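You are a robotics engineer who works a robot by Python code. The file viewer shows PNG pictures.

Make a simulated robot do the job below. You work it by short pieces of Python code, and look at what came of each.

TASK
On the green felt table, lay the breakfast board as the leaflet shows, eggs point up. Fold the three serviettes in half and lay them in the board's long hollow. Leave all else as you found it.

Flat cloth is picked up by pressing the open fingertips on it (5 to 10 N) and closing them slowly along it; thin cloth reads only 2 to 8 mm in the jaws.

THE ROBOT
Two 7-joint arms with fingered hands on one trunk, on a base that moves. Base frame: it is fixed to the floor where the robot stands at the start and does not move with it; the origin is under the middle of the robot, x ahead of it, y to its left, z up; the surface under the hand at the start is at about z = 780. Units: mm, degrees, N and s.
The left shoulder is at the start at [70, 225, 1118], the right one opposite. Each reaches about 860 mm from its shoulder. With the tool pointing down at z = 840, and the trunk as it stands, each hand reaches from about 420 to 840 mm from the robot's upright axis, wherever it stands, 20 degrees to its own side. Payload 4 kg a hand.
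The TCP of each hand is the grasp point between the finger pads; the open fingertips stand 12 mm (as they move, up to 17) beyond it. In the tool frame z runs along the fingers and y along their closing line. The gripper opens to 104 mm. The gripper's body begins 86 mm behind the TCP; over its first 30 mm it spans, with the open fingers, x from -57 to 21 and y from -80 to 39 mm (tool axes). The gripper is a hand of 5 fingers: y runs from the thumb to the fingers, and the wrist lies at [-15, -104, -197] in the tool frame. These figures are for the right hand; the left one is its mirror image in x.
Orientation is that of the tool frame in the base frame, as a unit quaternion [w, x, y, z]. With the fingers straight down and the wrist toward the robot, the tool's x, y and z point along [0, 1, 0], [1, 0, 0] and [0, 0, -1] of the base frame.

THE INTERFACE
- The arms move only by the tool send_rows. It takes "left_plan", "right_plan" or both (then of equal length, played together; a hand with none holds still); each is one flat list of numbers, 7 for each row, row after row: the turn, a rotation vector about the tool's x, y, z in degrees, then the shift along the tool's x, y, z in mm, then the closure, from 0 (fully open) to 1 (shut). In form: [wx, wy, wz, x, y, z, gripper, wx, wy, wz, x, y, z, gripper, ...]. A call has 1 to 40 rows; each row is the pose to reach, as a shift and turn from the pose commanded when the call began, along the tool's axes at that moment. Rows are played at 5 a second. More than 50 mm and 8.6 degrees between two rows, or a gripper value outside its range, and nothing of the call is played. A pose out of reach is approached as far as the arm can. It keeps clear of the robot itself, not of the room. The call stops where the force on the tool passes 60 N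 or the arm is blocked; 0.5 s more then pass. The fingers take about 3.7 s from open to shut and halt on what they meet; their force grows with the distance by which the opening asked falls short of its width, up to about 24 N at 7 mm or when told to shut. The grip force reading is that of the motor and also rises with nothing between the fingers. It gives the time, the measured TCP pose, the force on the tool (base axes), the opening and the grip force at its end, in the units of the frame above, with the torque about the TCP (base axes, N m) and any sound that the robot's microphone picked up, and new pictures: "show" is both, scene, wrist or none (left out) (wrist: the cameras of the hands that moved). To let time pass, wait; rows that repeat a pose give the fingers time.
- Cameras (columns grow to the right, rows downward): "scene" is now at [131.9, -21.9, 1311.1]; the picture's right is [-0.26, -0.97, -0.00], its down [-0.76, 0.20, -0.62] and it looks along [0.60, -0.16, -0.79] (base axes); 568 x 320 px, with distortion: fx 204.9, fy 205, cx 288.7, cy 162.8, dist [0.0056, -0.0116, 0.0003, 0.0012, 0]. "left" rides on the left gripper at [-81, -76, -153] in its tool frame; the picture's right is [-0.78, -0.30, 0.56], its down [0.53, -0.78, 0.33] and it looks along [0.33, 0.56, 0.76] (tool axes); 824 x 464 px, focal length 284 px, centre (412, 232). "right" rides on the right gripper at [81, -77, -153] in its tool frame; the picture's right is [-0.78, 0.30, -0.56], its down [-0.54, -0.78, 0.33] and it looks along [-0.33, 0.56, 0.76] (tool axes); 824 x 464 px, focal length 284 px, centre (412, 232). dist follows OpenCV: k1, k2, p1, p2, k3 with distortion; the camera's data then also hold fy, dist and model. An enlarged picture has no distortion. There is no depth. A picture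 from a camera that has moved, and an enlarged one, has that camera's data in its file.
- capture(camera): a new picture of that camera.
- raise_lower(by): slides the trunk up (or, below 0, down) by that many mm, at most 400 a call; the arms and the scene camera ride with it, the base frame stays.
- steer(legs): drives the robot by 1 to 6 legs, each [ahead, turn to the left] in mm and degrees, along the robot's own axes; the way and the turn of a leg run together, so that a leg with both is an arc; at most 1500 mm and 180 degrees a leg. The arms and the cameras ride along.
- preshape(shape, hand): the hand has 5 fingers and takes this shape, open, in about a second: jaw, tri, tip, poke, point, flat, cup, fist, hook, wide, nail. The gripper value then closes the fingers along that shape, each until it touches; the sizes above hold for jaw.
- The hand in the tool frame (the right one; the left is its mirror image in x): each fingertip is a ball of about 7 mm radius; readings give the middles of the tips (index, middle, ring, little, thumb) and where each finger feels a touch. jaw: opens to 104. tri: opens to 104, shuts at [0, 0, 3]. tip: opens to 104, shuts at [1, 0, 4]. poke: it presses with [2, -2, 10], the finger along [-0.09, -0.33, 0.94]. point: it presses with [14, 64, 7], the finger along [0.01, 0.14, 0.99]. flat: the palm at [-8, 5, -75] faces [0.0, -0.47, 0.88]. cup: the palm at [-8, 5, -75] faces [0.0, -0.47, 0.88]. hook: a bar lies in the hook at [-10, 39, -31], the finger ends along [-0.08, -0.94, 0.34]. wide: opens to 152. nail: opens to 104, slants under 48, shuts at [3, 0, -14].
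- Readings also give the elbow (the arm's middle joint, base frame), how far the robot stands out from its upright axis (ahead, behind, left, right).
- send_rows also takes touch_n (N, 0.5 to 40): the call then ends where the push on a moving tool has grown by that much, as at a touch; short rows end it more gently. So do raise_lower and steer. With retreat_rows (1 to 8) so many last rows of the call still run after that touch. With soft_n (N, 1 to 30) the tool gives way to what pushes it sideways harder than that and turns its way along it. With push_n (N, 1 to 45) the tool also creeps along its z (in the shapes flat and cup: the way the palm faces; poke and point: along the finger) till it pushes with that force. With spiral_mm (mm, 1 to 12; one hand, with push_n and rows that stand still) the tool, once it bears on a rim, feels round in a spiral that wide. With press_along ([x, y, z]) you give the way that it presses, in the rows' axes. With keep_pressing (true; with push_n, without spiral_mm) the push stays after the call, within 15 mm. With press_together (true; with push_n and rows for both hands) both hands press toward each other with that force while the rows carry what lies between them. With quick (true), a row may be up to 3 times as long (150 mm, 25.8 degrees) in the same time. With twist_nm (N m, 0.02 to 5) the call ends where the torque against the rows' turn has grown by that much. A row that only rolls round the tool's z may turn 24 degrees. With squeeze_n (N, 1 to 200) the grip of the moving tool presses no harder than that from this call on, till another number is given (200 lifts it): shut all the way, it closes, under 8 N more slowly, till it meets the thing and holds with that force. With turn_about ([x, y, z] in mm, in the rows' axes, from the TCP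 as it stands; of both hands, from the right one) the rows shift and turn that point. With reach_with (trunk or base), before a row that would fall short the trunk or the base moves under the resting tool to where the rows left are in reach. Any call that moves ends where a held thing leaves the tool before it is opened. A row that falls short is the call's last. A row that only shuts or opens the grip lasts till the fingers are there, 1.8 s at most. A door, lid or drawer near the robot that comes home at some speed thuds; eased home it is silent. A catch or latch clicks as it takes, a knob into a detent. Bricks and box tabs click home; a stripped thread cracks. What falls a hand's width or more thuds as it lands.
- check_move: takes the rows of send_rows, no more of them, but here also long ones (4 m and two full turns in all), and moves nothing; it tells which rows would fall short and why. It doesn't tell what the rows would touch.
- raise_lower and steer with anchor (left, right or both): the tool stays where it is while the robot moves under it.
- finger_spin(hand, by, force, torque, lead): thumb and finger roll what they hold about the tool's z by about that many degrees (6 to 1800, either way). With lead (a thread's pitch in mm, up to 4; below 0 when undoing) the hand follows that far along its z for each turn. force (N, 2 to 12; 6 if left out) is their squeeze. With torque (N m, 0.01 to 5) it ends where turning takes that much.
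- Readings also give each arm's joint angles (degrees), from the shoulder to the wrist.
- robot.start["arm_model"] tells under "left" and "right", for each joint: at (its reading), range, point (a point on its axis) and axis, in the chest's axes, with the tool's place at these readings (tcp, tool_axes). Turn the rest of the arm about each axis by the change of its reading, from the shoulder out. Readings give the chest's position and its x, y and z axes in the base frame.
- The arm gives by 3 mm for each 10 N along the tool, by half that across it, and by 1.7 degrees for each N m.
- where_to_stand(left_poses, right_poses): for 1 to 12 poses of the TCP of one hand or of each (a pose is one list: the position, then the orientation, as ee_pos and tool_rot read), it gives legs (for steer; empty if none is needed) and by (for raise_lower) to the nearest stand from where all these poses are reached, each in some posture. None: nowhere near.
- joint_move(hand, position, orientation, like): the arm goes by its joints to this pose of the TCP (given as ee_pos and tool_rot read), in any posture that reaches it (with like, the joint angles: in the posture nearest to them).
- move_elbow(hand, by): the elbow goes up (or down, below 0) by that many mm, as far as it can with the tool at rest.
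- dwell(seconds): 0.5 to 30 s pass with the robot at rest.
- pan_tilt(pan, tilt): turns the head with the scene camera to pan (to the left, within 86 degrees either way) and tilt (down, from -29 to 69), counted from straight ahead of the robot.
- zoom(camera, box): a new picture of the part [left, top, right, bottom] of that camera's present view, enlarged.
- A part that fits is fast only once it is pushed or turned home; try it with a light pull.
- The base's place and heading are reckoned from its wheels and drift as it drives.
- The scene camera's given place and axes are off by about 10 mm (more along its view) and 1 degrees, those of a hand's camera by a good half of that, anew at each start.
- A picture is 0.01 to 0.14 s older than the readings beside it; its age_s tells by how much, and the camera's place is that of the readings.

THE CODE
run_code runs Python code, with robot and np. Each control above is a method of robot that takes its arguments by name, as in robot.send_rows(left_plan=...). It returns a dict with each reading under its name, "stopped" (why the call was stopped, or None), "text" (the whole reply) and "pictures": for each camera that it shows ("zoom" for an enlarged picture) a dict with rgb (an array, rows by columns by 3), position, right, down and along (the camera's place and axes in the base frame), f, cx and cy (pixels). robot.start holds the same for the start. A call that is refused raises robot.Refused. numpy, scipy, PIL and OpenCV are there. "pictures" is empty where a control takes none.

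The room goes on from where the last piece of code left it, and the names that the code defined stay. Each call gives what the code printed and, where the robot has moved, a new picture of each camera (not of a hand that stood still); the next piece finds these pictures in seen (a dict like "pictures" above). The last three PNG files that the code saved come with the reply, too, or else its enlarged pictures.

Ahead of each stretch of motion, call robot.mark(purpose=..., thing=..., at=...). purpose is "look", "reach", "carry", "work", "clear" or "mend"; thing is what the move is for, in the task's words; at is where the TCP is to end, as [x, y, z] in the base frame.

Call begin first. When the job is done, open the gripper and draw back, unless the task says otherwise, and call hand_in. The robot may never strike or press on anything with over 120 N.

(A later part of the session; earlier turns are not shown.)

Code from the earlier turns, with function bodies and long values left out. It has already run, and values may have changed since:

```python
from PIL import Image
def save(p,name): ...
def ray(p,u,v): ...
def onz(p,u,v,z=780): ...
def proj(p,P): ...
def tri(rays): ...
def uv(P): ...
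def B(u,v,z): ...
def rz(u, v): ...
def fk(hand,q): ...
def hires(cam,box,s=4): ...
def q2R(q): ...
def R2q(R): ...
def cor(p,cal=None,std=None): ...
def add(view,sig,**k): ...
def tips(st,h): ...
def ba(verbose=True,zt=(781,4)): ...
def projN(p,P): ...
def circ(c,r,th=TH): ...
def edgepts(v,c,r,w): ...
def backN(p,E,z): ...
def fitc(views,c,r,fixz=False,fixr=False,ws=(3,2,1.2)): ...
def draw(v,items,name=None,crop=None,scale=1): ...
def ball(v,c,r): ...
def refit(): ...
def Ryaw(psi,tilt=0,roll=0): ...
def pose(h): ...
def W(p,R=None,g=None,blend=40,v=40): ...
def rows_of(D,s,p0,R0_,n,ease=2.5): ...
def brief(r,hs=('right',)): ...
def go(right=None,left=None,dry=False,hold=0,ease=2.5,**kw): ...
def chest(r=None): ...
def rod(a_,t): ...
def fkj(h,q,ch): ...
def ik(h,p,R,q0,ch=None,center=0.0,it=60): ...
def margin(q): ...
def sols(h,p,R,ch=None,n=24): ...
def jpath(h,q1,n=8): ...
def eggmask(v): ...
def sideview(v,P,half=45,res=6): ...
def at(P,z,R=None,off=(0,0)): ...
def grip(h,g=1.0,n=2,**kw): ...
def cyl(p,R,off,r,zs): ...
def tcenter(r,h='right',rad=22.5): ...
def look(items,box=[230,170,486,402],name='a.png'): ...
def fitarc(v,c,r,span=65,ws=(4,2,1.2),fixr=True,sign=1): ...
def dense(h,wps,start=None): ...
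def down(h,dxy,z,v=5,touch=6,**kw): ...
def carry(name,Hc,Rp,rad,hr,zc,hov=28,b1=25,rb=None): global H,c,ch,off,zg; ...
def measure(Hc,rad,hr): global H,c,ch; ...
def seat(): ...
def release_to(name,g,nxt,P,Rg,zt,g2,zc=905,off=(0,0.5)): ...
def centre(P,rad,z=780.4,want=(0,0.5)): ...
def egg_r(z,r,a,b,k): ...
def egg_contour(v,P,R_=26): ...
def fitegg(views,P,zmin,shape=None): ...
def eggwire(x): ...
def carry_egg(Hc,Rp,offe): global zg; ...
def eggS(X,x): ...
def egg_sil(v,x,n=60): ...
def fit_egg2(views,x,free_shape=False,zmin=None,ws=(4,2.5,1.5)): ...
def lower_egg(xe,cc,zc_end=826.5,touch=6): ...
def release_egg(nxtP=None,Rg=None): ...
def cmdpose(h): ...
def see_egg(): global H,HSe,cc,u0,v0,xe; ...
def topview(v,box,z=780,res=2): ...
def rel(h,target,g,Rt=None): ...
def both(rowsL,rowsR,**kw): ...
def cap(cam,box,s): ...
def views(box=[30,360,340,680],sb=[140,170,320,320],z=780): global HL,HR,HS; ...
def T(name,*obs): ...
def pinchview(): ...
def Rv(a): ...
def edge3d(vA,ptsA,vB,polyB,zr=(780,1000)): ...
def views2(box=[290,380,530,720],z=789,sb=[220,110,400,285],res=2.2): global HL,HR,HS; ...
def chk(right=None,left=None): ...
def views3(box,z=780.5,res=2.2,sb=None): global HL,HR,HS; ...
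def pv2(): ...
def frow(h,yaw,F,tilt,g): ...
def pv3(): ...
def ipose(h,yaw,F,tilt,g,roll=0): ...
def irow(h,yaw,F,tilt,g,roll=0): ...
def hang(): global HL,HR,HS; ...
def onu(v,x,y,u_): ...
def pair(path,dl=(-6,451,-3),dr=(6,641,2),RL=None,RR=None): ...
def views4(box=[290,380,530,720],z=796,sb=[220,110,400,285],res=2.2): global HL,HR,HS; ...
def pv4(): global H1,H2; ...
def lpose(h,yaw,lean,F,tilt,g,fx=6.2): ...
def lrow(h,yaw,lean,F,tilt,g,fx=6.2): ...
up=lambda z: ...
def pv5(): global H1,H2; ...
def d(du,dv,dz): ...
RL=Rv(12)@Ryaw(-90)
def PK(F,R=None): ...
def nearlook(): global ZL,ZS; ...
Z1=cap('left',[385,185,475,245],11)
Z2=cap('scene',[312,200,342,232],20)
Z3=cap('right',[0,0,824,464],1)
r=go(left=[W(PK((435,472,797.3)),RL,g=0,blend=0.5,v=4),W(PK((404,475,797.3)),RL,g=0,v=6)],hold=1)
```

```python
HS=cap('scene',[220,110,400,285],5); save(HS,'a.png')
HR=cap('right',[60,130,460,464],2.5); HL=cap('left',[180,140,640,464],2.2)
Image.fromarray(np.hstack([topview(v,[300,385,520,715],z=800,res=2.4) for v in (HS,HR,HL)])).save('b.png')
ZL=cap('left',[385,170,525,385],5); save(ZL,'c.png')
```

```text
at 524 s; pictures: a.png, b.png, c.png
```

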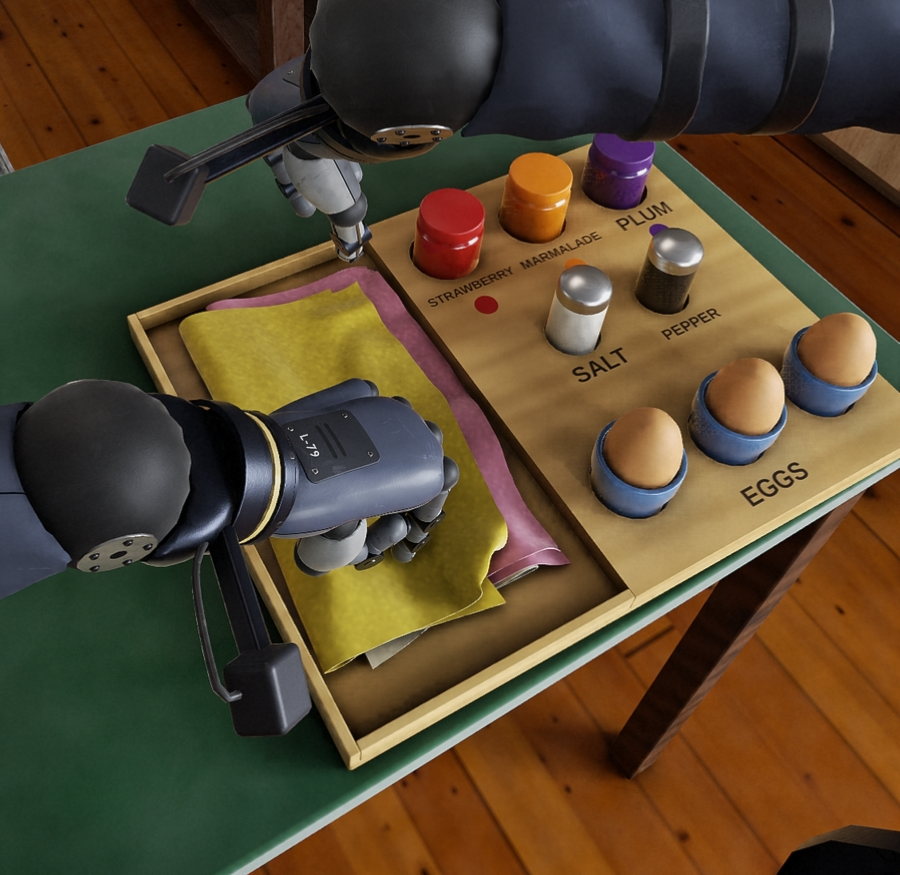

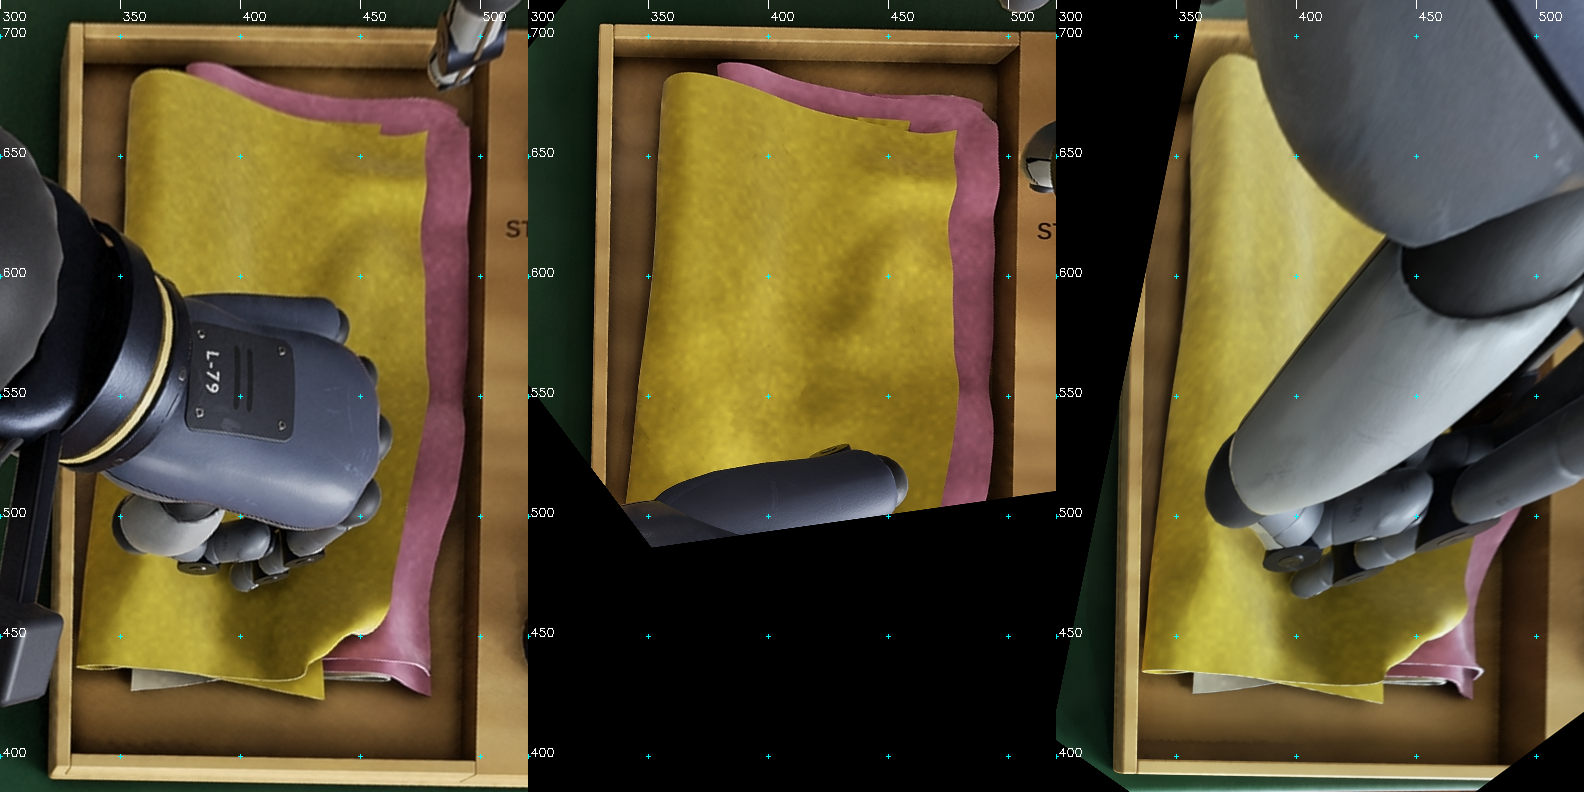

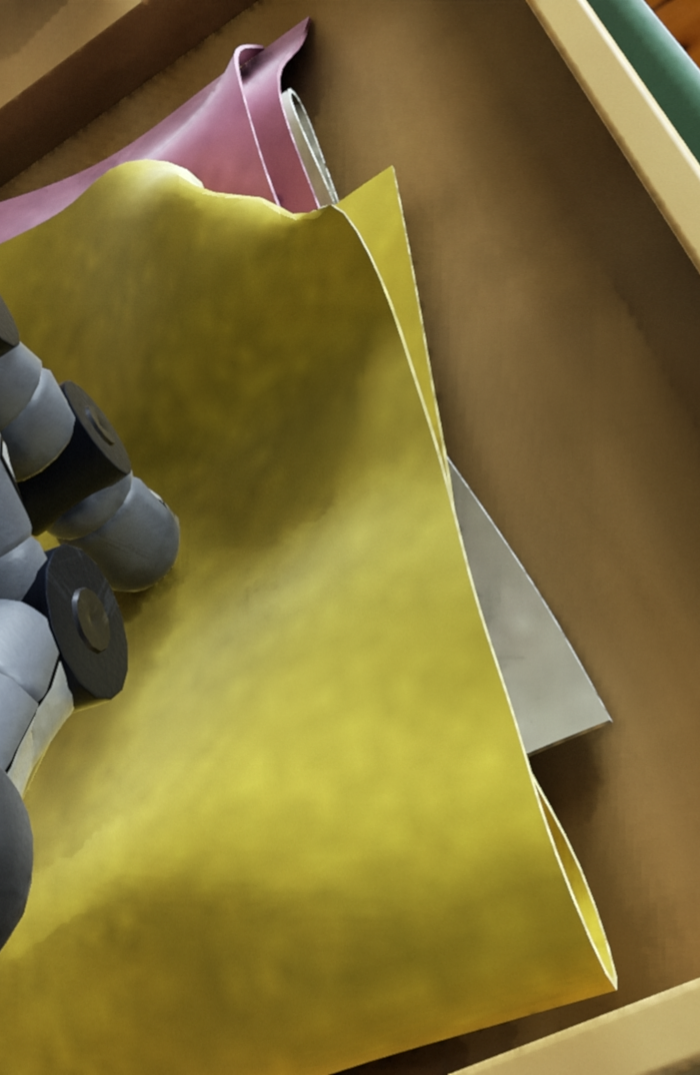

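```python
r=go(left=[W(PK((405,487,797.4)),RL,g=0,v=4)],hold=2)
print([uv(p) for p in tips(r,'left')][0], r['left_fingertips'][0])
nearlook()
```

```text
left uvz [403.4 489.5 800.2] yaw -89.8 zax [0.21, 0.002, -0.978] F [-1.3 -0.9  1.2] w 0.0 gf 0.0 q [74.3, 4.8, -100.4, 97.7, 65.5, -32.2, 9.2] elb [ -46.4  509.3 1026. ]
t 525.5 stopped None {'left_mean force': [-0.61, 1.32, 1.34], 'right_mean force': [0.27, 0.06, -0.73], "left joints allow a turn about the tool's z of": [0.0, -90.0]}
[403.3 486.3 797.5] [-3.2, -0.6, 2.6]
at 526 s; pictures: scene, left, a.png, c.png, b.png
```

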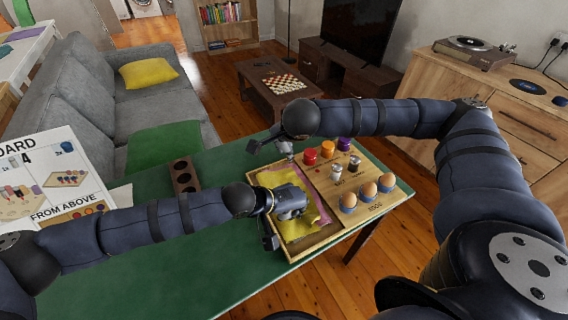

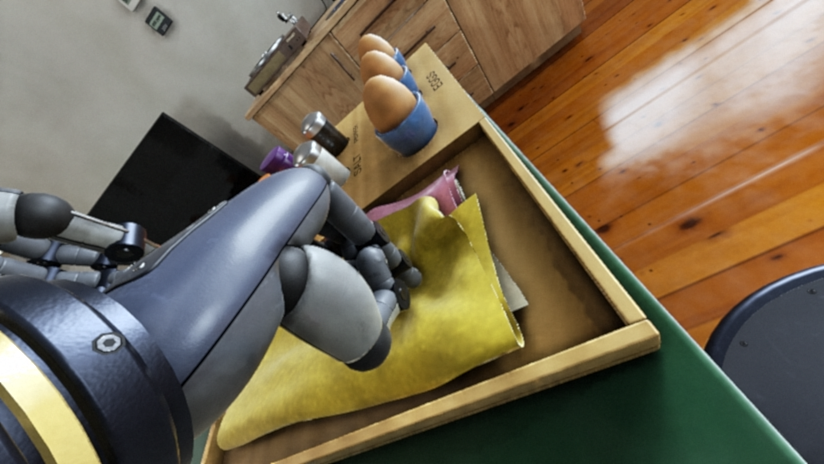

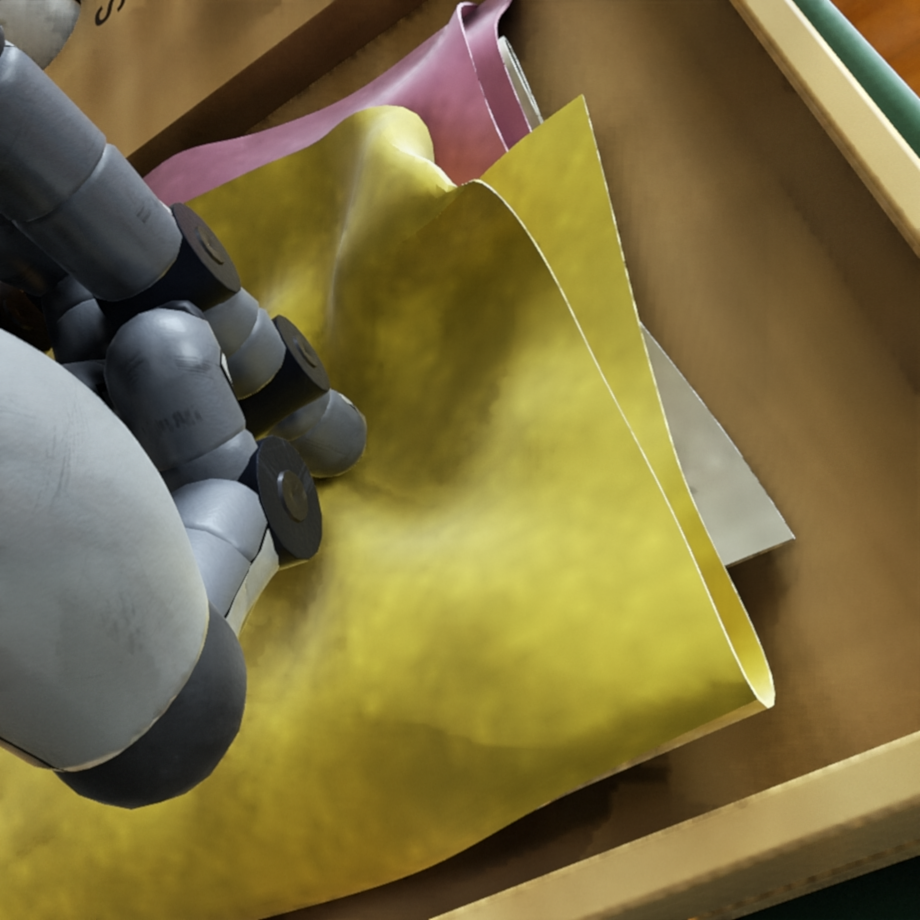

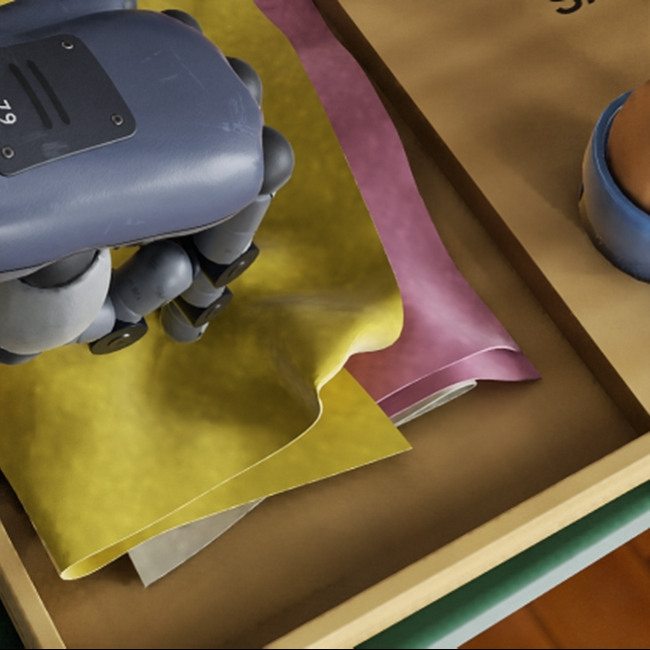

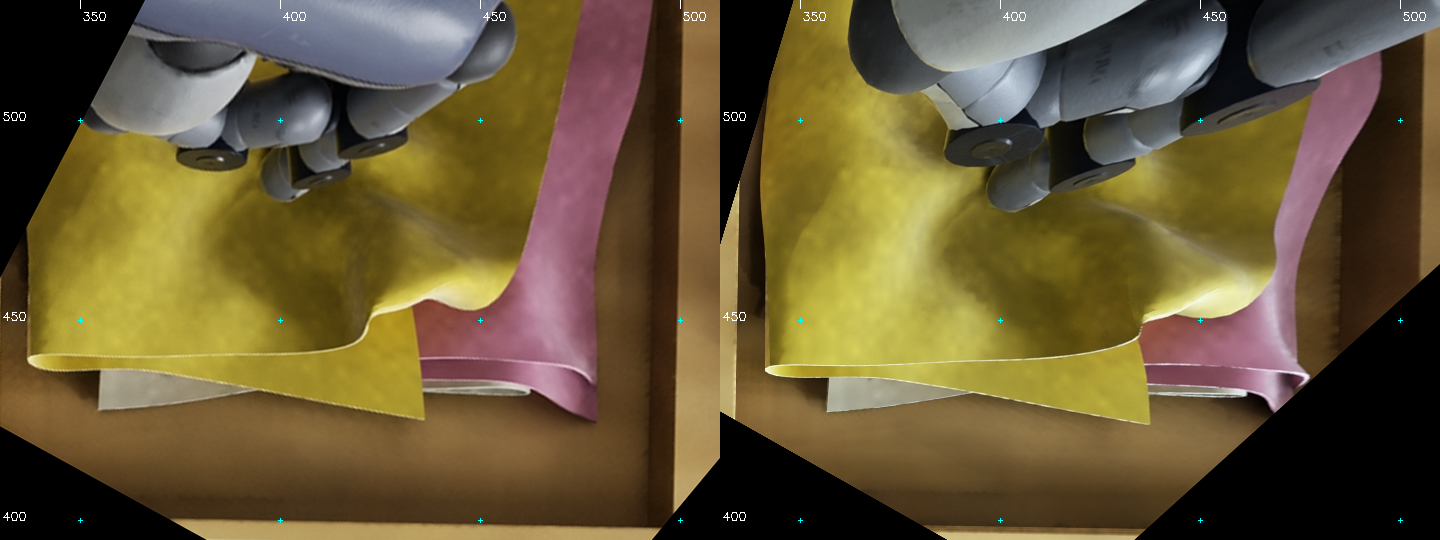

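```python
r=go(left=[W(PK((407,501,797.4)),RL,g=0,v=4)],hold=2)
print([uv(p) for p in tips(r,'left')][0], r['left_fingertips'][0])
nearlook()
```

```text
left uvz [405.9 503.3 800.3] yaw -89.8 zax [0.21, 0.002, -0.978] F [-0.2 -1.1  2.2] w 0.0 gf 0.0 q [75.0, 4.2, -100.4, 94.8, 69.9, -31.1, 5.0] elb [ -42.5  510.4 1030. ]
t 527.8 stopped None {'left_mean force': [-1.19, 0.24, 1.83], 'right_mean force': [0.26, 0.06, -0.73], "left joints allow a turn about the tool's z of": [0.0, -100.0]}
[410.8 501.9 797.6] [-1.4, 4.2, 3.7]
at 528 s; pictures: scene, left, a.png, c.png, b.png
```

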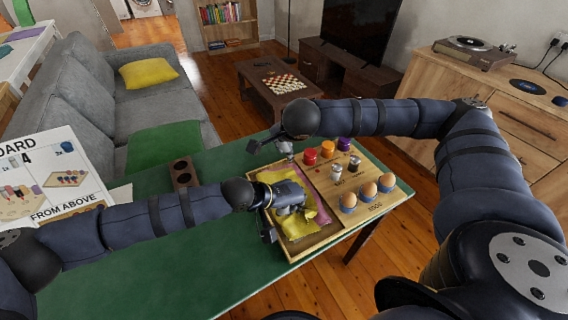

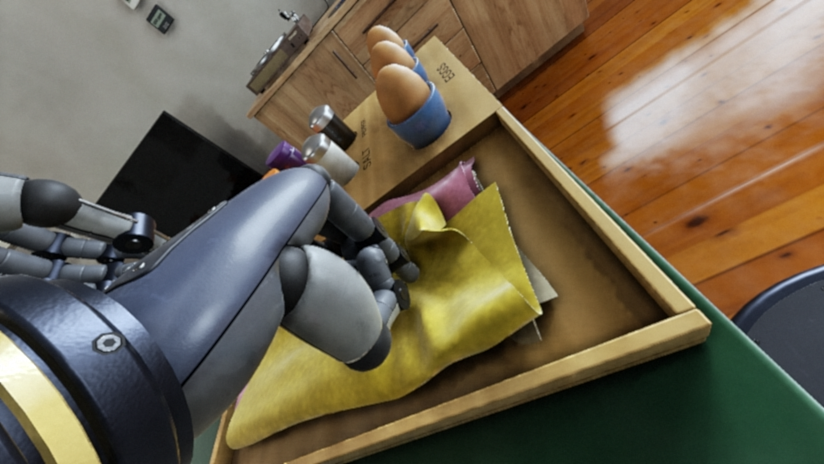

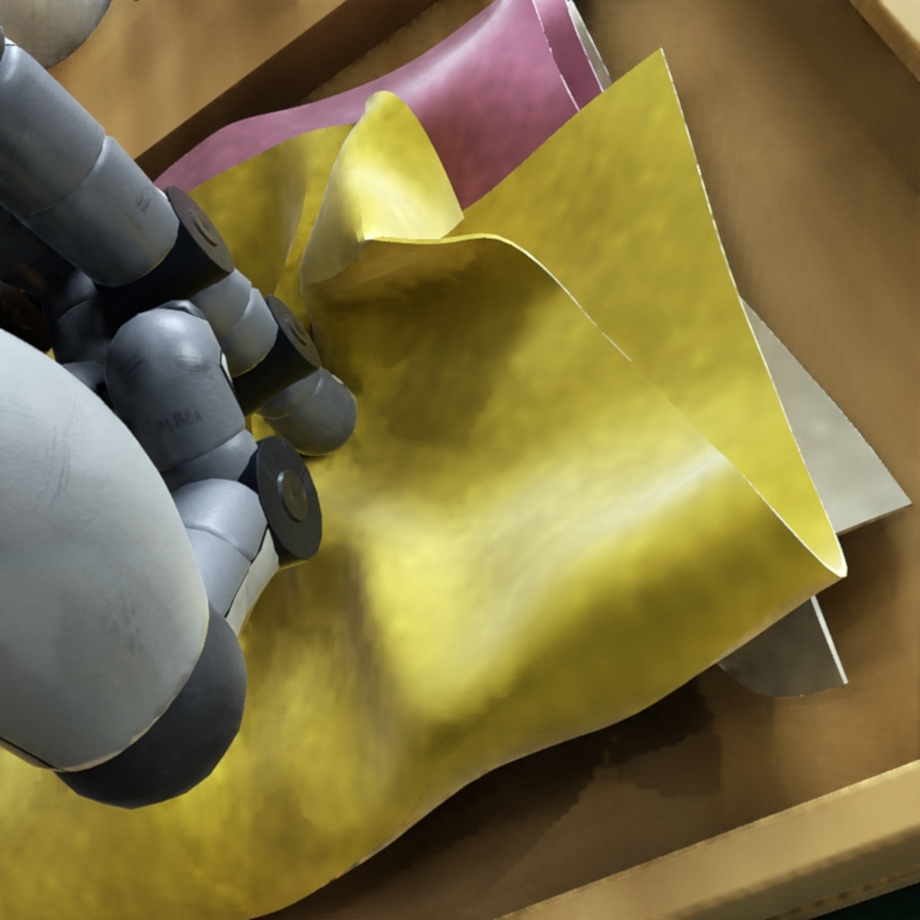

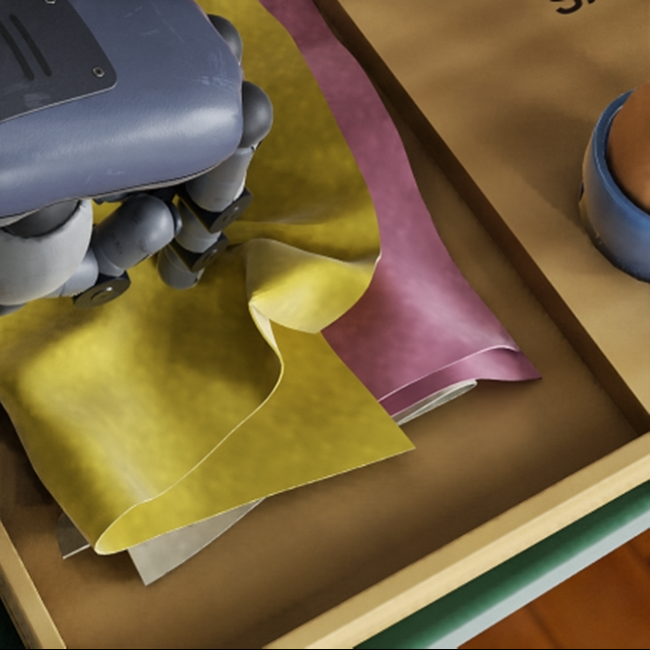

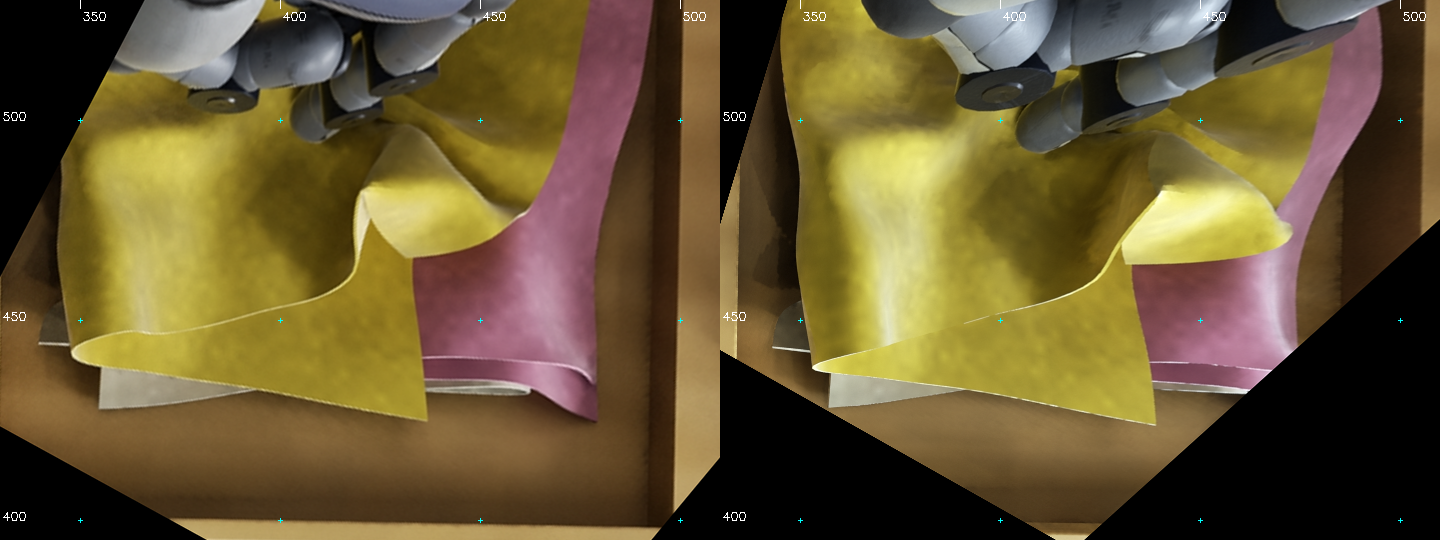

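```python
TIP=np.array([-2.2,1.2,3.0])
robot.mark(purpose="mend",thing="yellow serviette's lower near corner",at=[float(x) for x in PK((453,432,795.5))])
r=go(left=[W(PK((408,500,832)),RL,g=0,blend=14,v=14),W(PK((428,433,834)),RL,g=0,blend=14,v=20),W(PK((428,433,812)),RL,g=0,v=8)],hold=2)
print([uv(p) for p in tips(r,'left')][0], r['left_fingertips'][0])
nearlook()
```

```text
left uvz [426.7 435.2 815.3] yaw -89.8 zax [0.21, 0.002, -0.978] F [1.  0.1 1.3] w 0.0 gf 0.1 q [72.5, 0.5, -99.0, 103.5, 53.1, -38.8, 23.4] elb [ -20.6  505.9 1017. ]
t 530.7 stopped None {'left_mean force': [-0.09, -1.0, 1.34], 'right_mean force': [0.26, 0.08, -0.74], "left joints allow a turn about the tool's z of": [10.0, -70.0]}
[428.4 432.4 812.4] [-2.8, 1.0, 3.2]
at 531 s; pictures: scene, left, a.png, c.png, b.png
```

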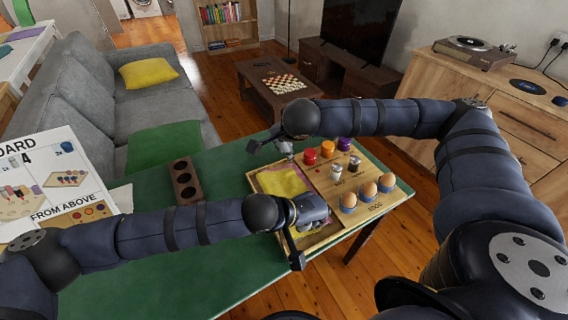

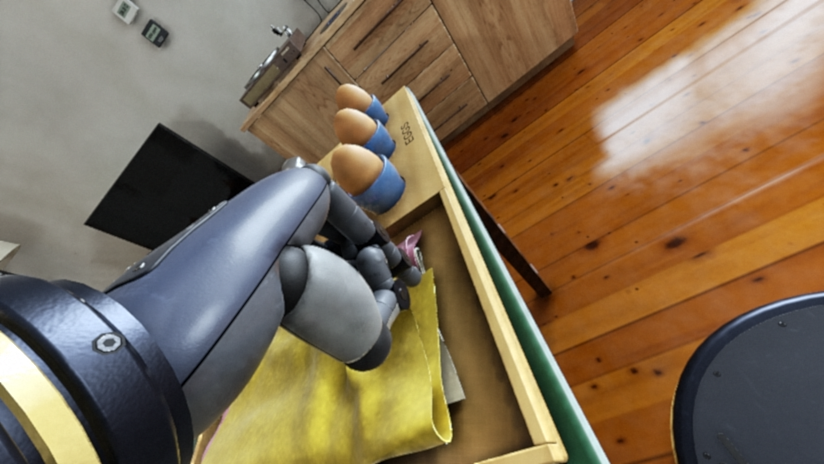

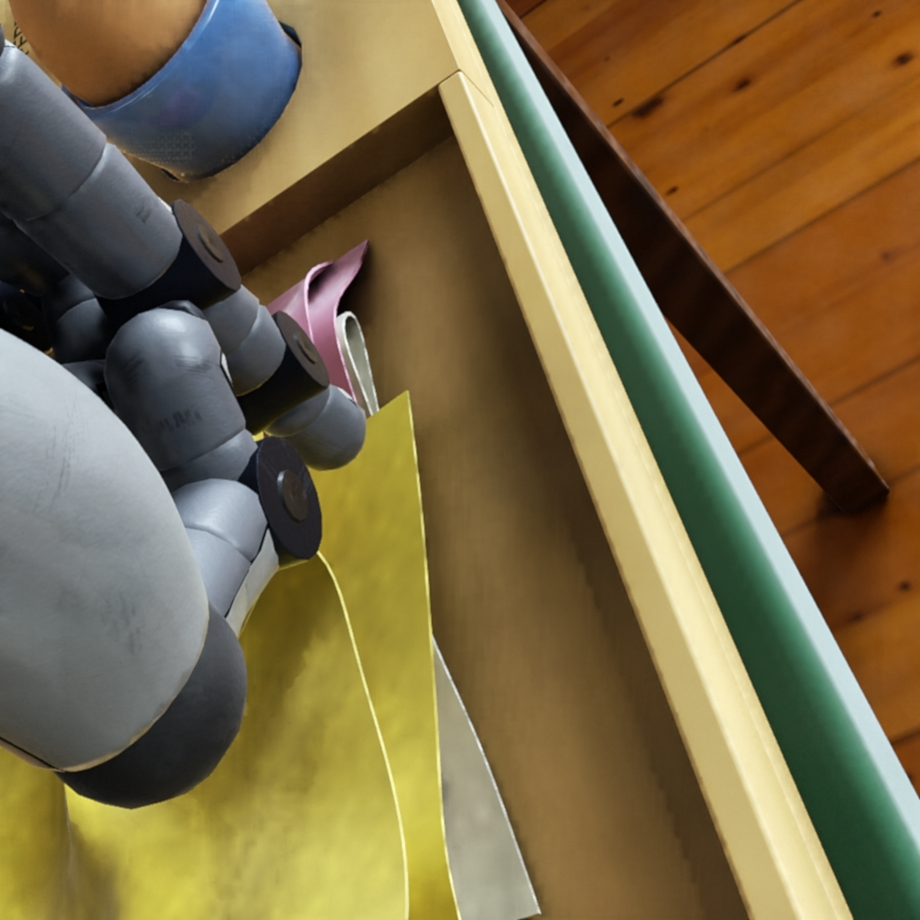

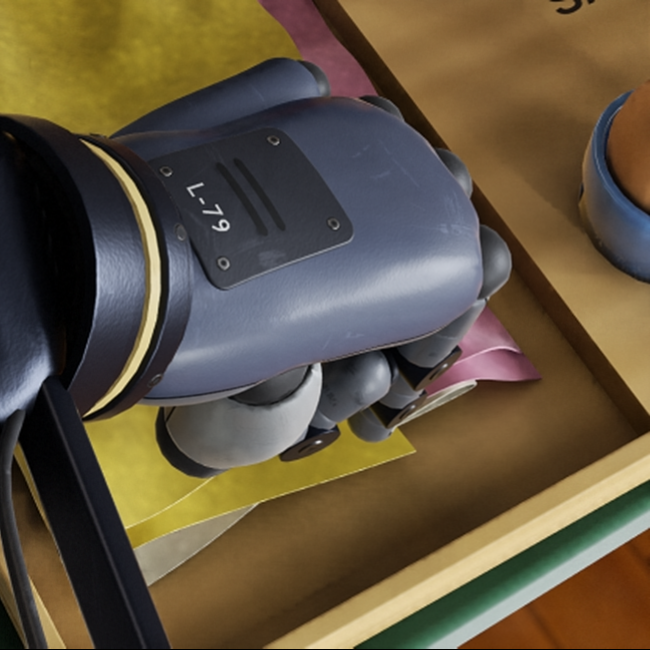

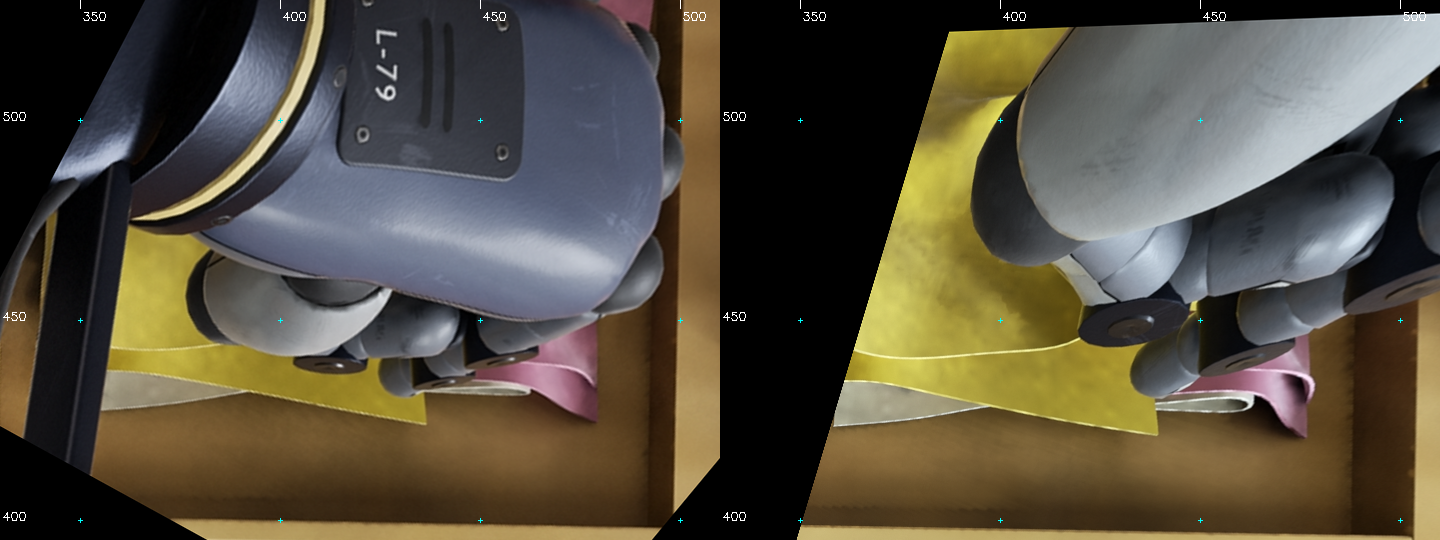

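```python
r=go(left=[W(PK((428,432,795.6)),RL,g=0,v=5)],hold=2,touch_n=7)
print([uv(p) for p in tips(r,'left')][0], r['left_fingertips'][0])
fz=r['left_mean force'][2] if 'left_mean force' in r else r['left_wrist_force'][2]
zc=795.6
if fz<2.0: zc=794.9
elif fz>5.5: zc=796.2
print('fz',fz,'z',zc)
r=go(left=[W(PK((428.5,432,zc)),RL,g=0,blend=0.3,v=3),W(PK((453,433,zc)),RL,g=0,v=5)],hold=2)
print([uv(p) for p in tips(r,'left')][0], r['left_fingertips'][0])
nearlook()
```

```text
left uvz [426.7 434.4 799.2] yaw -89.8 zax [0.21, 0.002, -0.978] F [1.3 1.5 2.3] w 0.0 gf 0.1 q [70.6, 0.5, -100.1, 102.4, 51.4, -37.7, 23.0] elb [ -20.8  502.7 1007. ]
t 532.5 stopped None {'left_mean force': [1.31, -1.54, 2.24], 'right_mean force': [0.27, 0.07, -0.73], "left joints allow a turn about the tool's z of": [10.0, -70.0]}
[428.  432.  797.2] [-2.4, 0.9, 2.2]
fz 2.24 z 795.6
left uvz [451.4 435.6 799.1] yaw -89.8 zax [0.21, 0.002, -0.978] F [0.7 1.  2. ] w 0.0 gf 0.1 q [65.0, -3.0, -95.0, 97.7, 52.2, -42.2, 16.6] elb [  0.3 489.8 979. ]
t 534.7 stopped None {'left_mean force': [0.74, -0.28, 2.42], 'right_mean force': [0.55, -0.81, -0.37], "left joints allow a turn about the tool's z of": [70.0, -60.0]}
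[452.8 433.2 797.1] [-2.4, 0.9, 2.2]
at 535 s; pictures: scene, left, a.png, c.png, b.png
```

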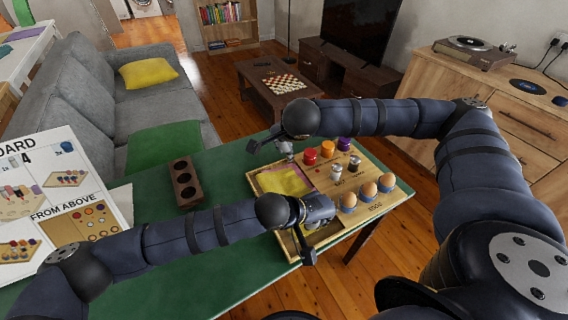

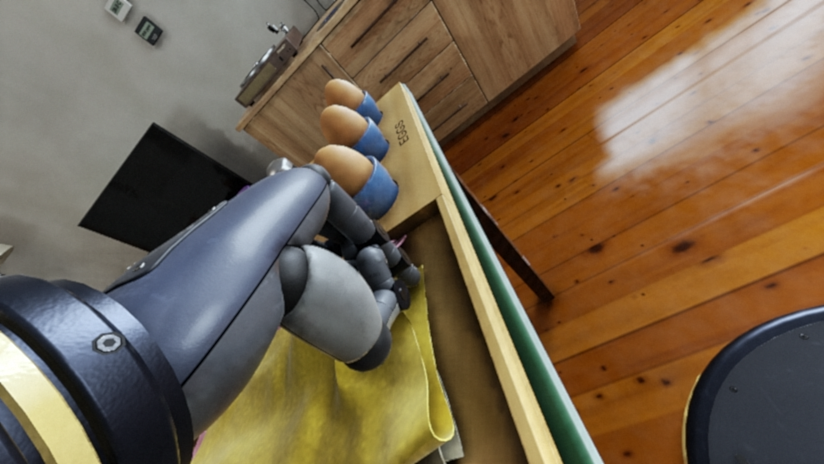

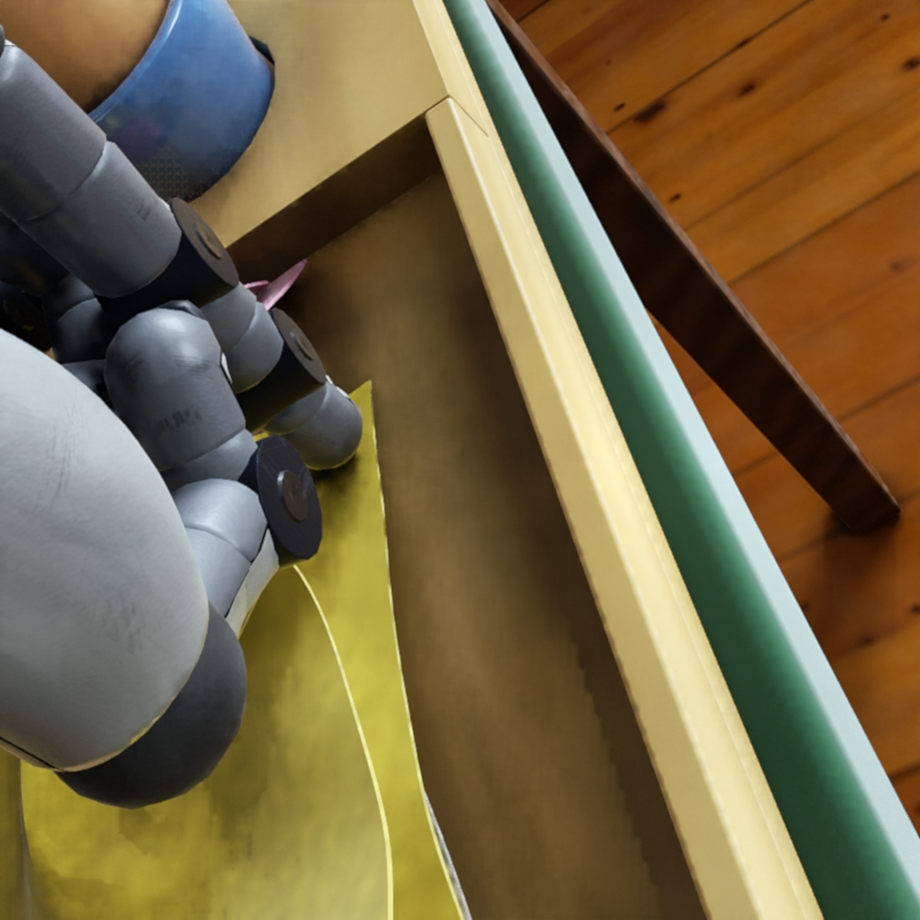

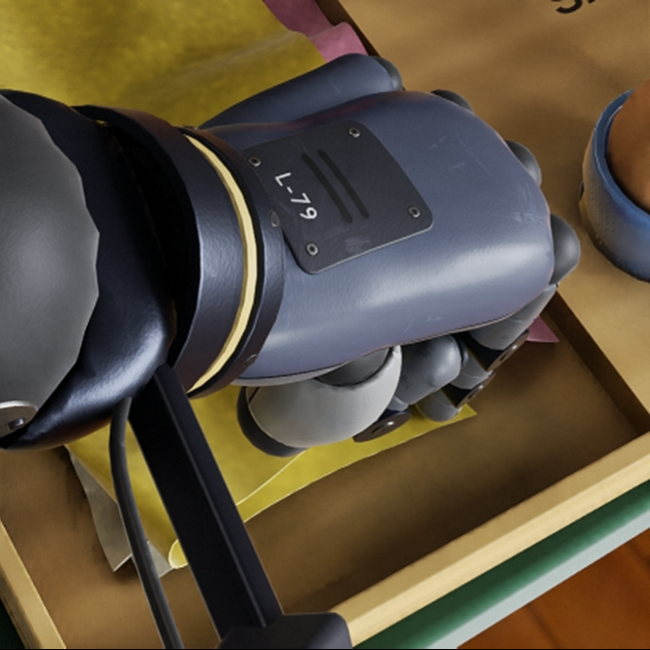

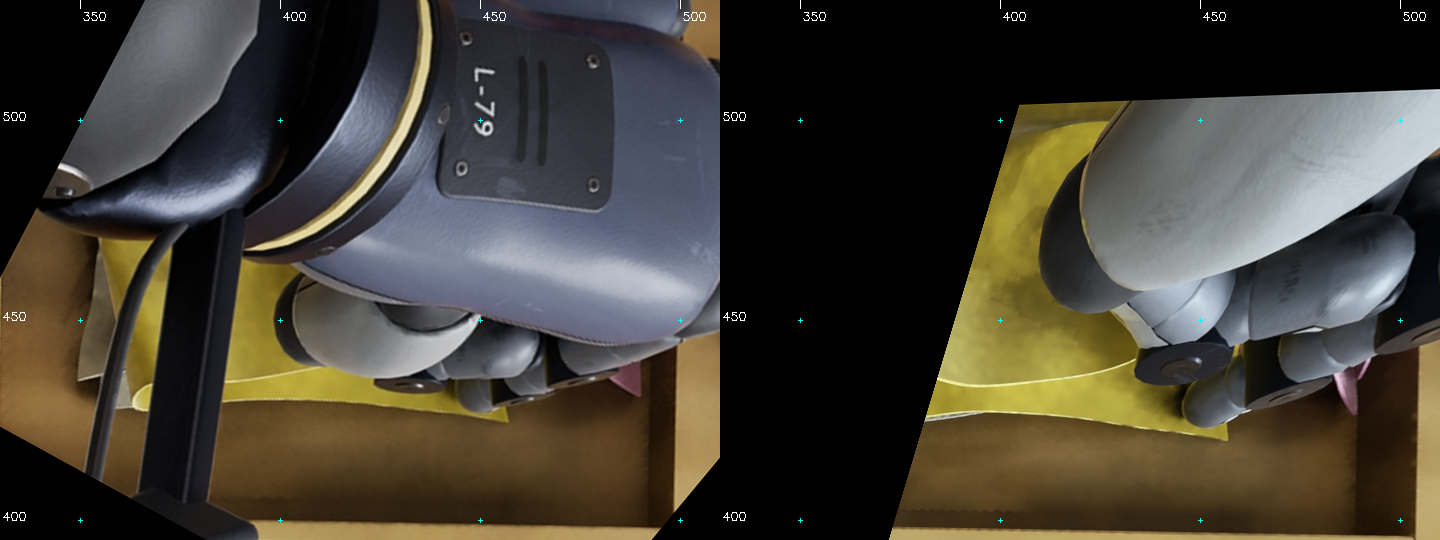

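```python
r=go(left=[W(PK((453,433,832)),RL,g=0,blend=16,v=14),W(PK((412,472,848)),RL,g=0,v=16)],hold=1)
print([uv(p) for p in tips(r,'left')][0], r['left_fingertips'][0])
nearlook()
```

```text
left uvz [410.6 474.2 851. ] yaw -89.8 zax [0.21, 0.002, -0.978] F [-0.1  1.2  1.3] w 0.0 gf 0.0 q [68.5, 4.3, -87.3, 102.5, 62.9, -46.7, 8.1] elb [ -42.9  499.9 1000. ]
t 536.8 stopped None {"left joints allow a turn about the tool's z of": [70.0, -80.0]}
[409.4 471.8 848.9] [-2.4, -1.7, 1.8]
at 537 s; pictures: scene, left, a.png, c.png, b.png
```

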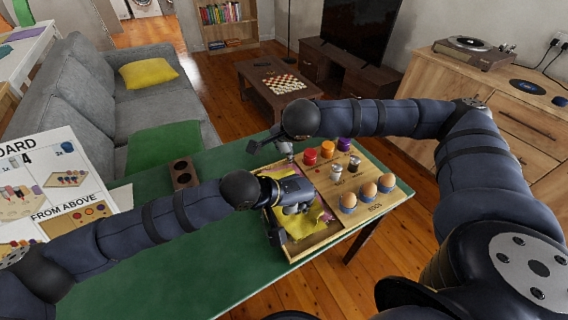

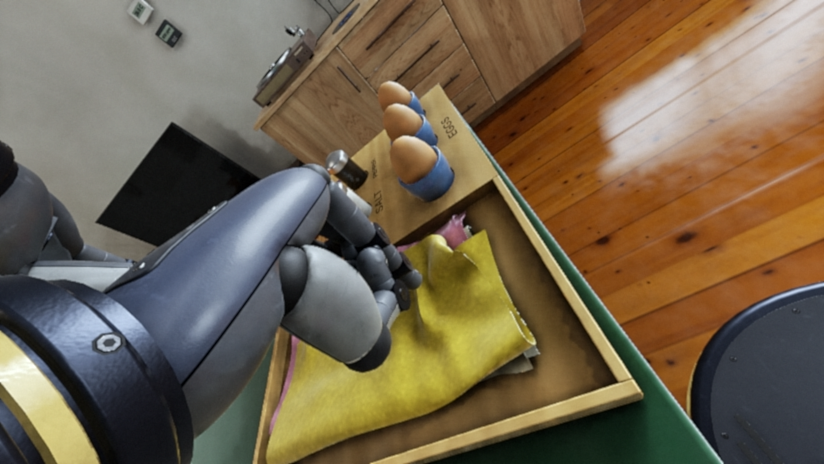

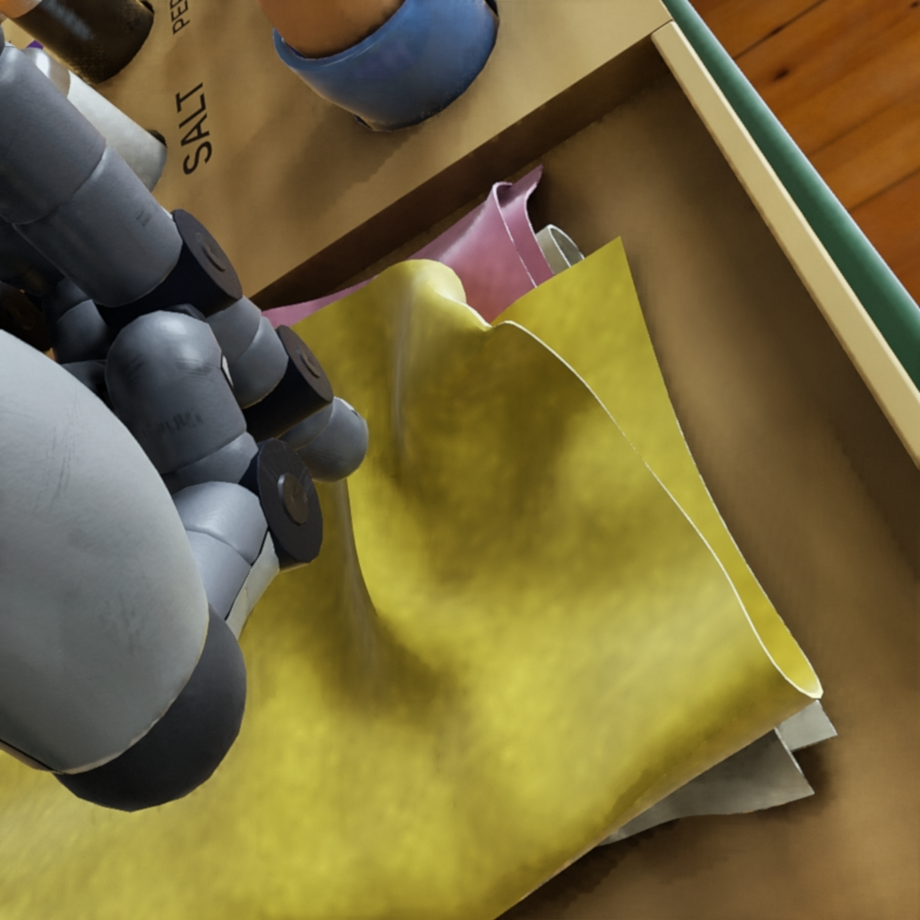

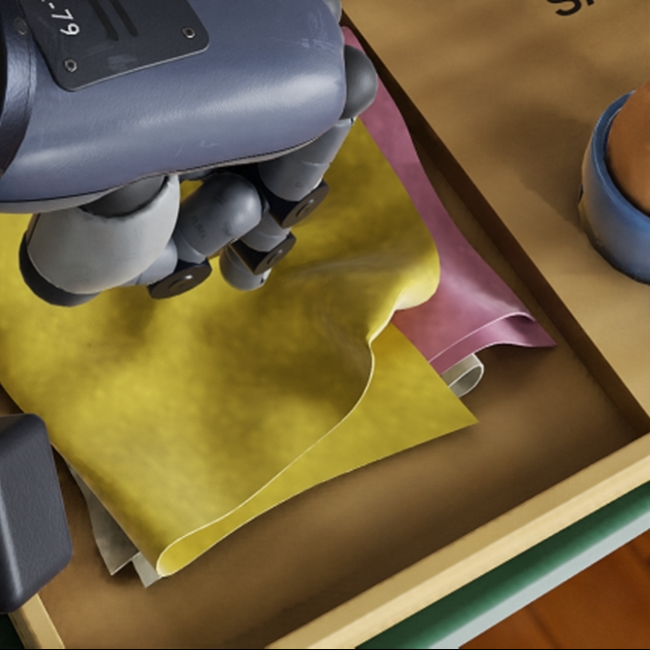

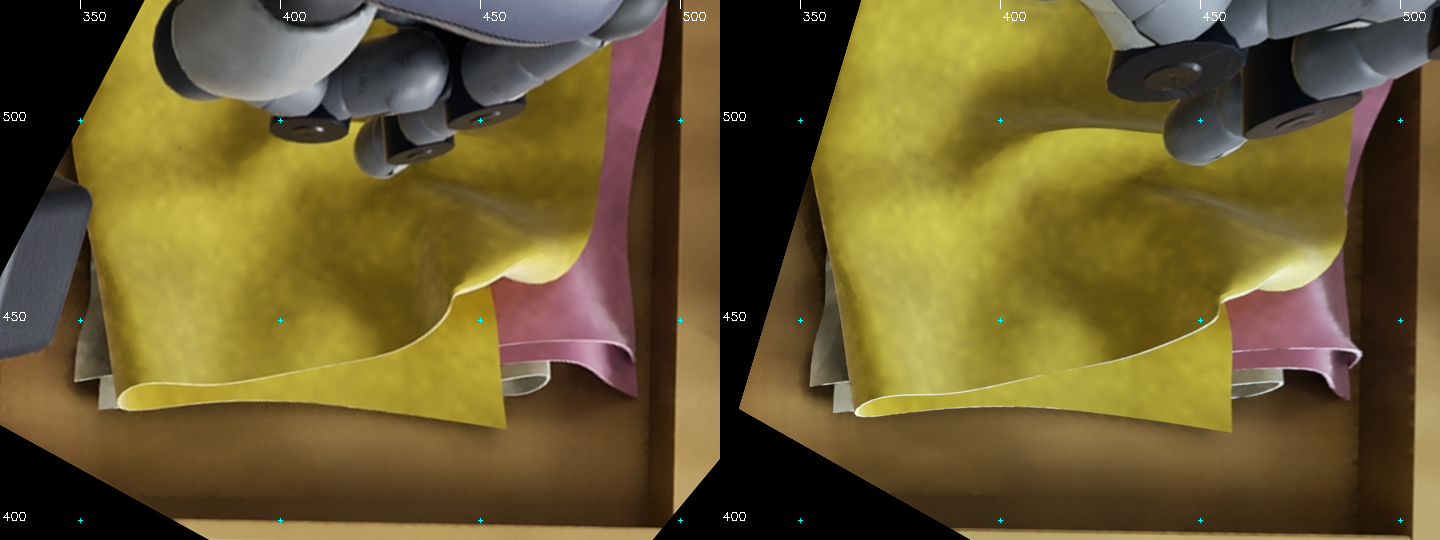

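```python
robot.mark(purpose="mend",thing="yellow serviette's tucked near corner",at=[float(x) for x in PK((404,503,797.4))])
r=go(left=[W(PK((425,482,824)),RL,g=0,blend=8,v=14),W(PK((425,482,797.4)),RL,g=0,blend=0.5,v=6),W(PK((427,501,797.4)),RL,g=0,blend=5,v=5),W(PK((411,504,797.4)),RL,g=0,v=5)],hold=1)
print([uv(p) for p in tips(r,'left')][0], r['left_fingertips'][0])
nearlook()
```

```text
left uvz [409.3 506.1 800.2] yaw -89.8 zax [0.21, 0.002, -0.978] F [ 2.6 -0.7  1.4] w 0.0 gf 0.1 q [64.9, 4.5, -89.7, 93.7, 66.8, -40.9, -2.6] elb [-43.7 491.4 980. ]
t 540.7 stopped None {"left joints allow a turn about the tool's z of": [70.0, -90.0]}
[411.  504.6 797.8] [-1.5, 1.2, 2.7]
at 541 s; pictures: scene, left, a.png, c.png, b.png
```

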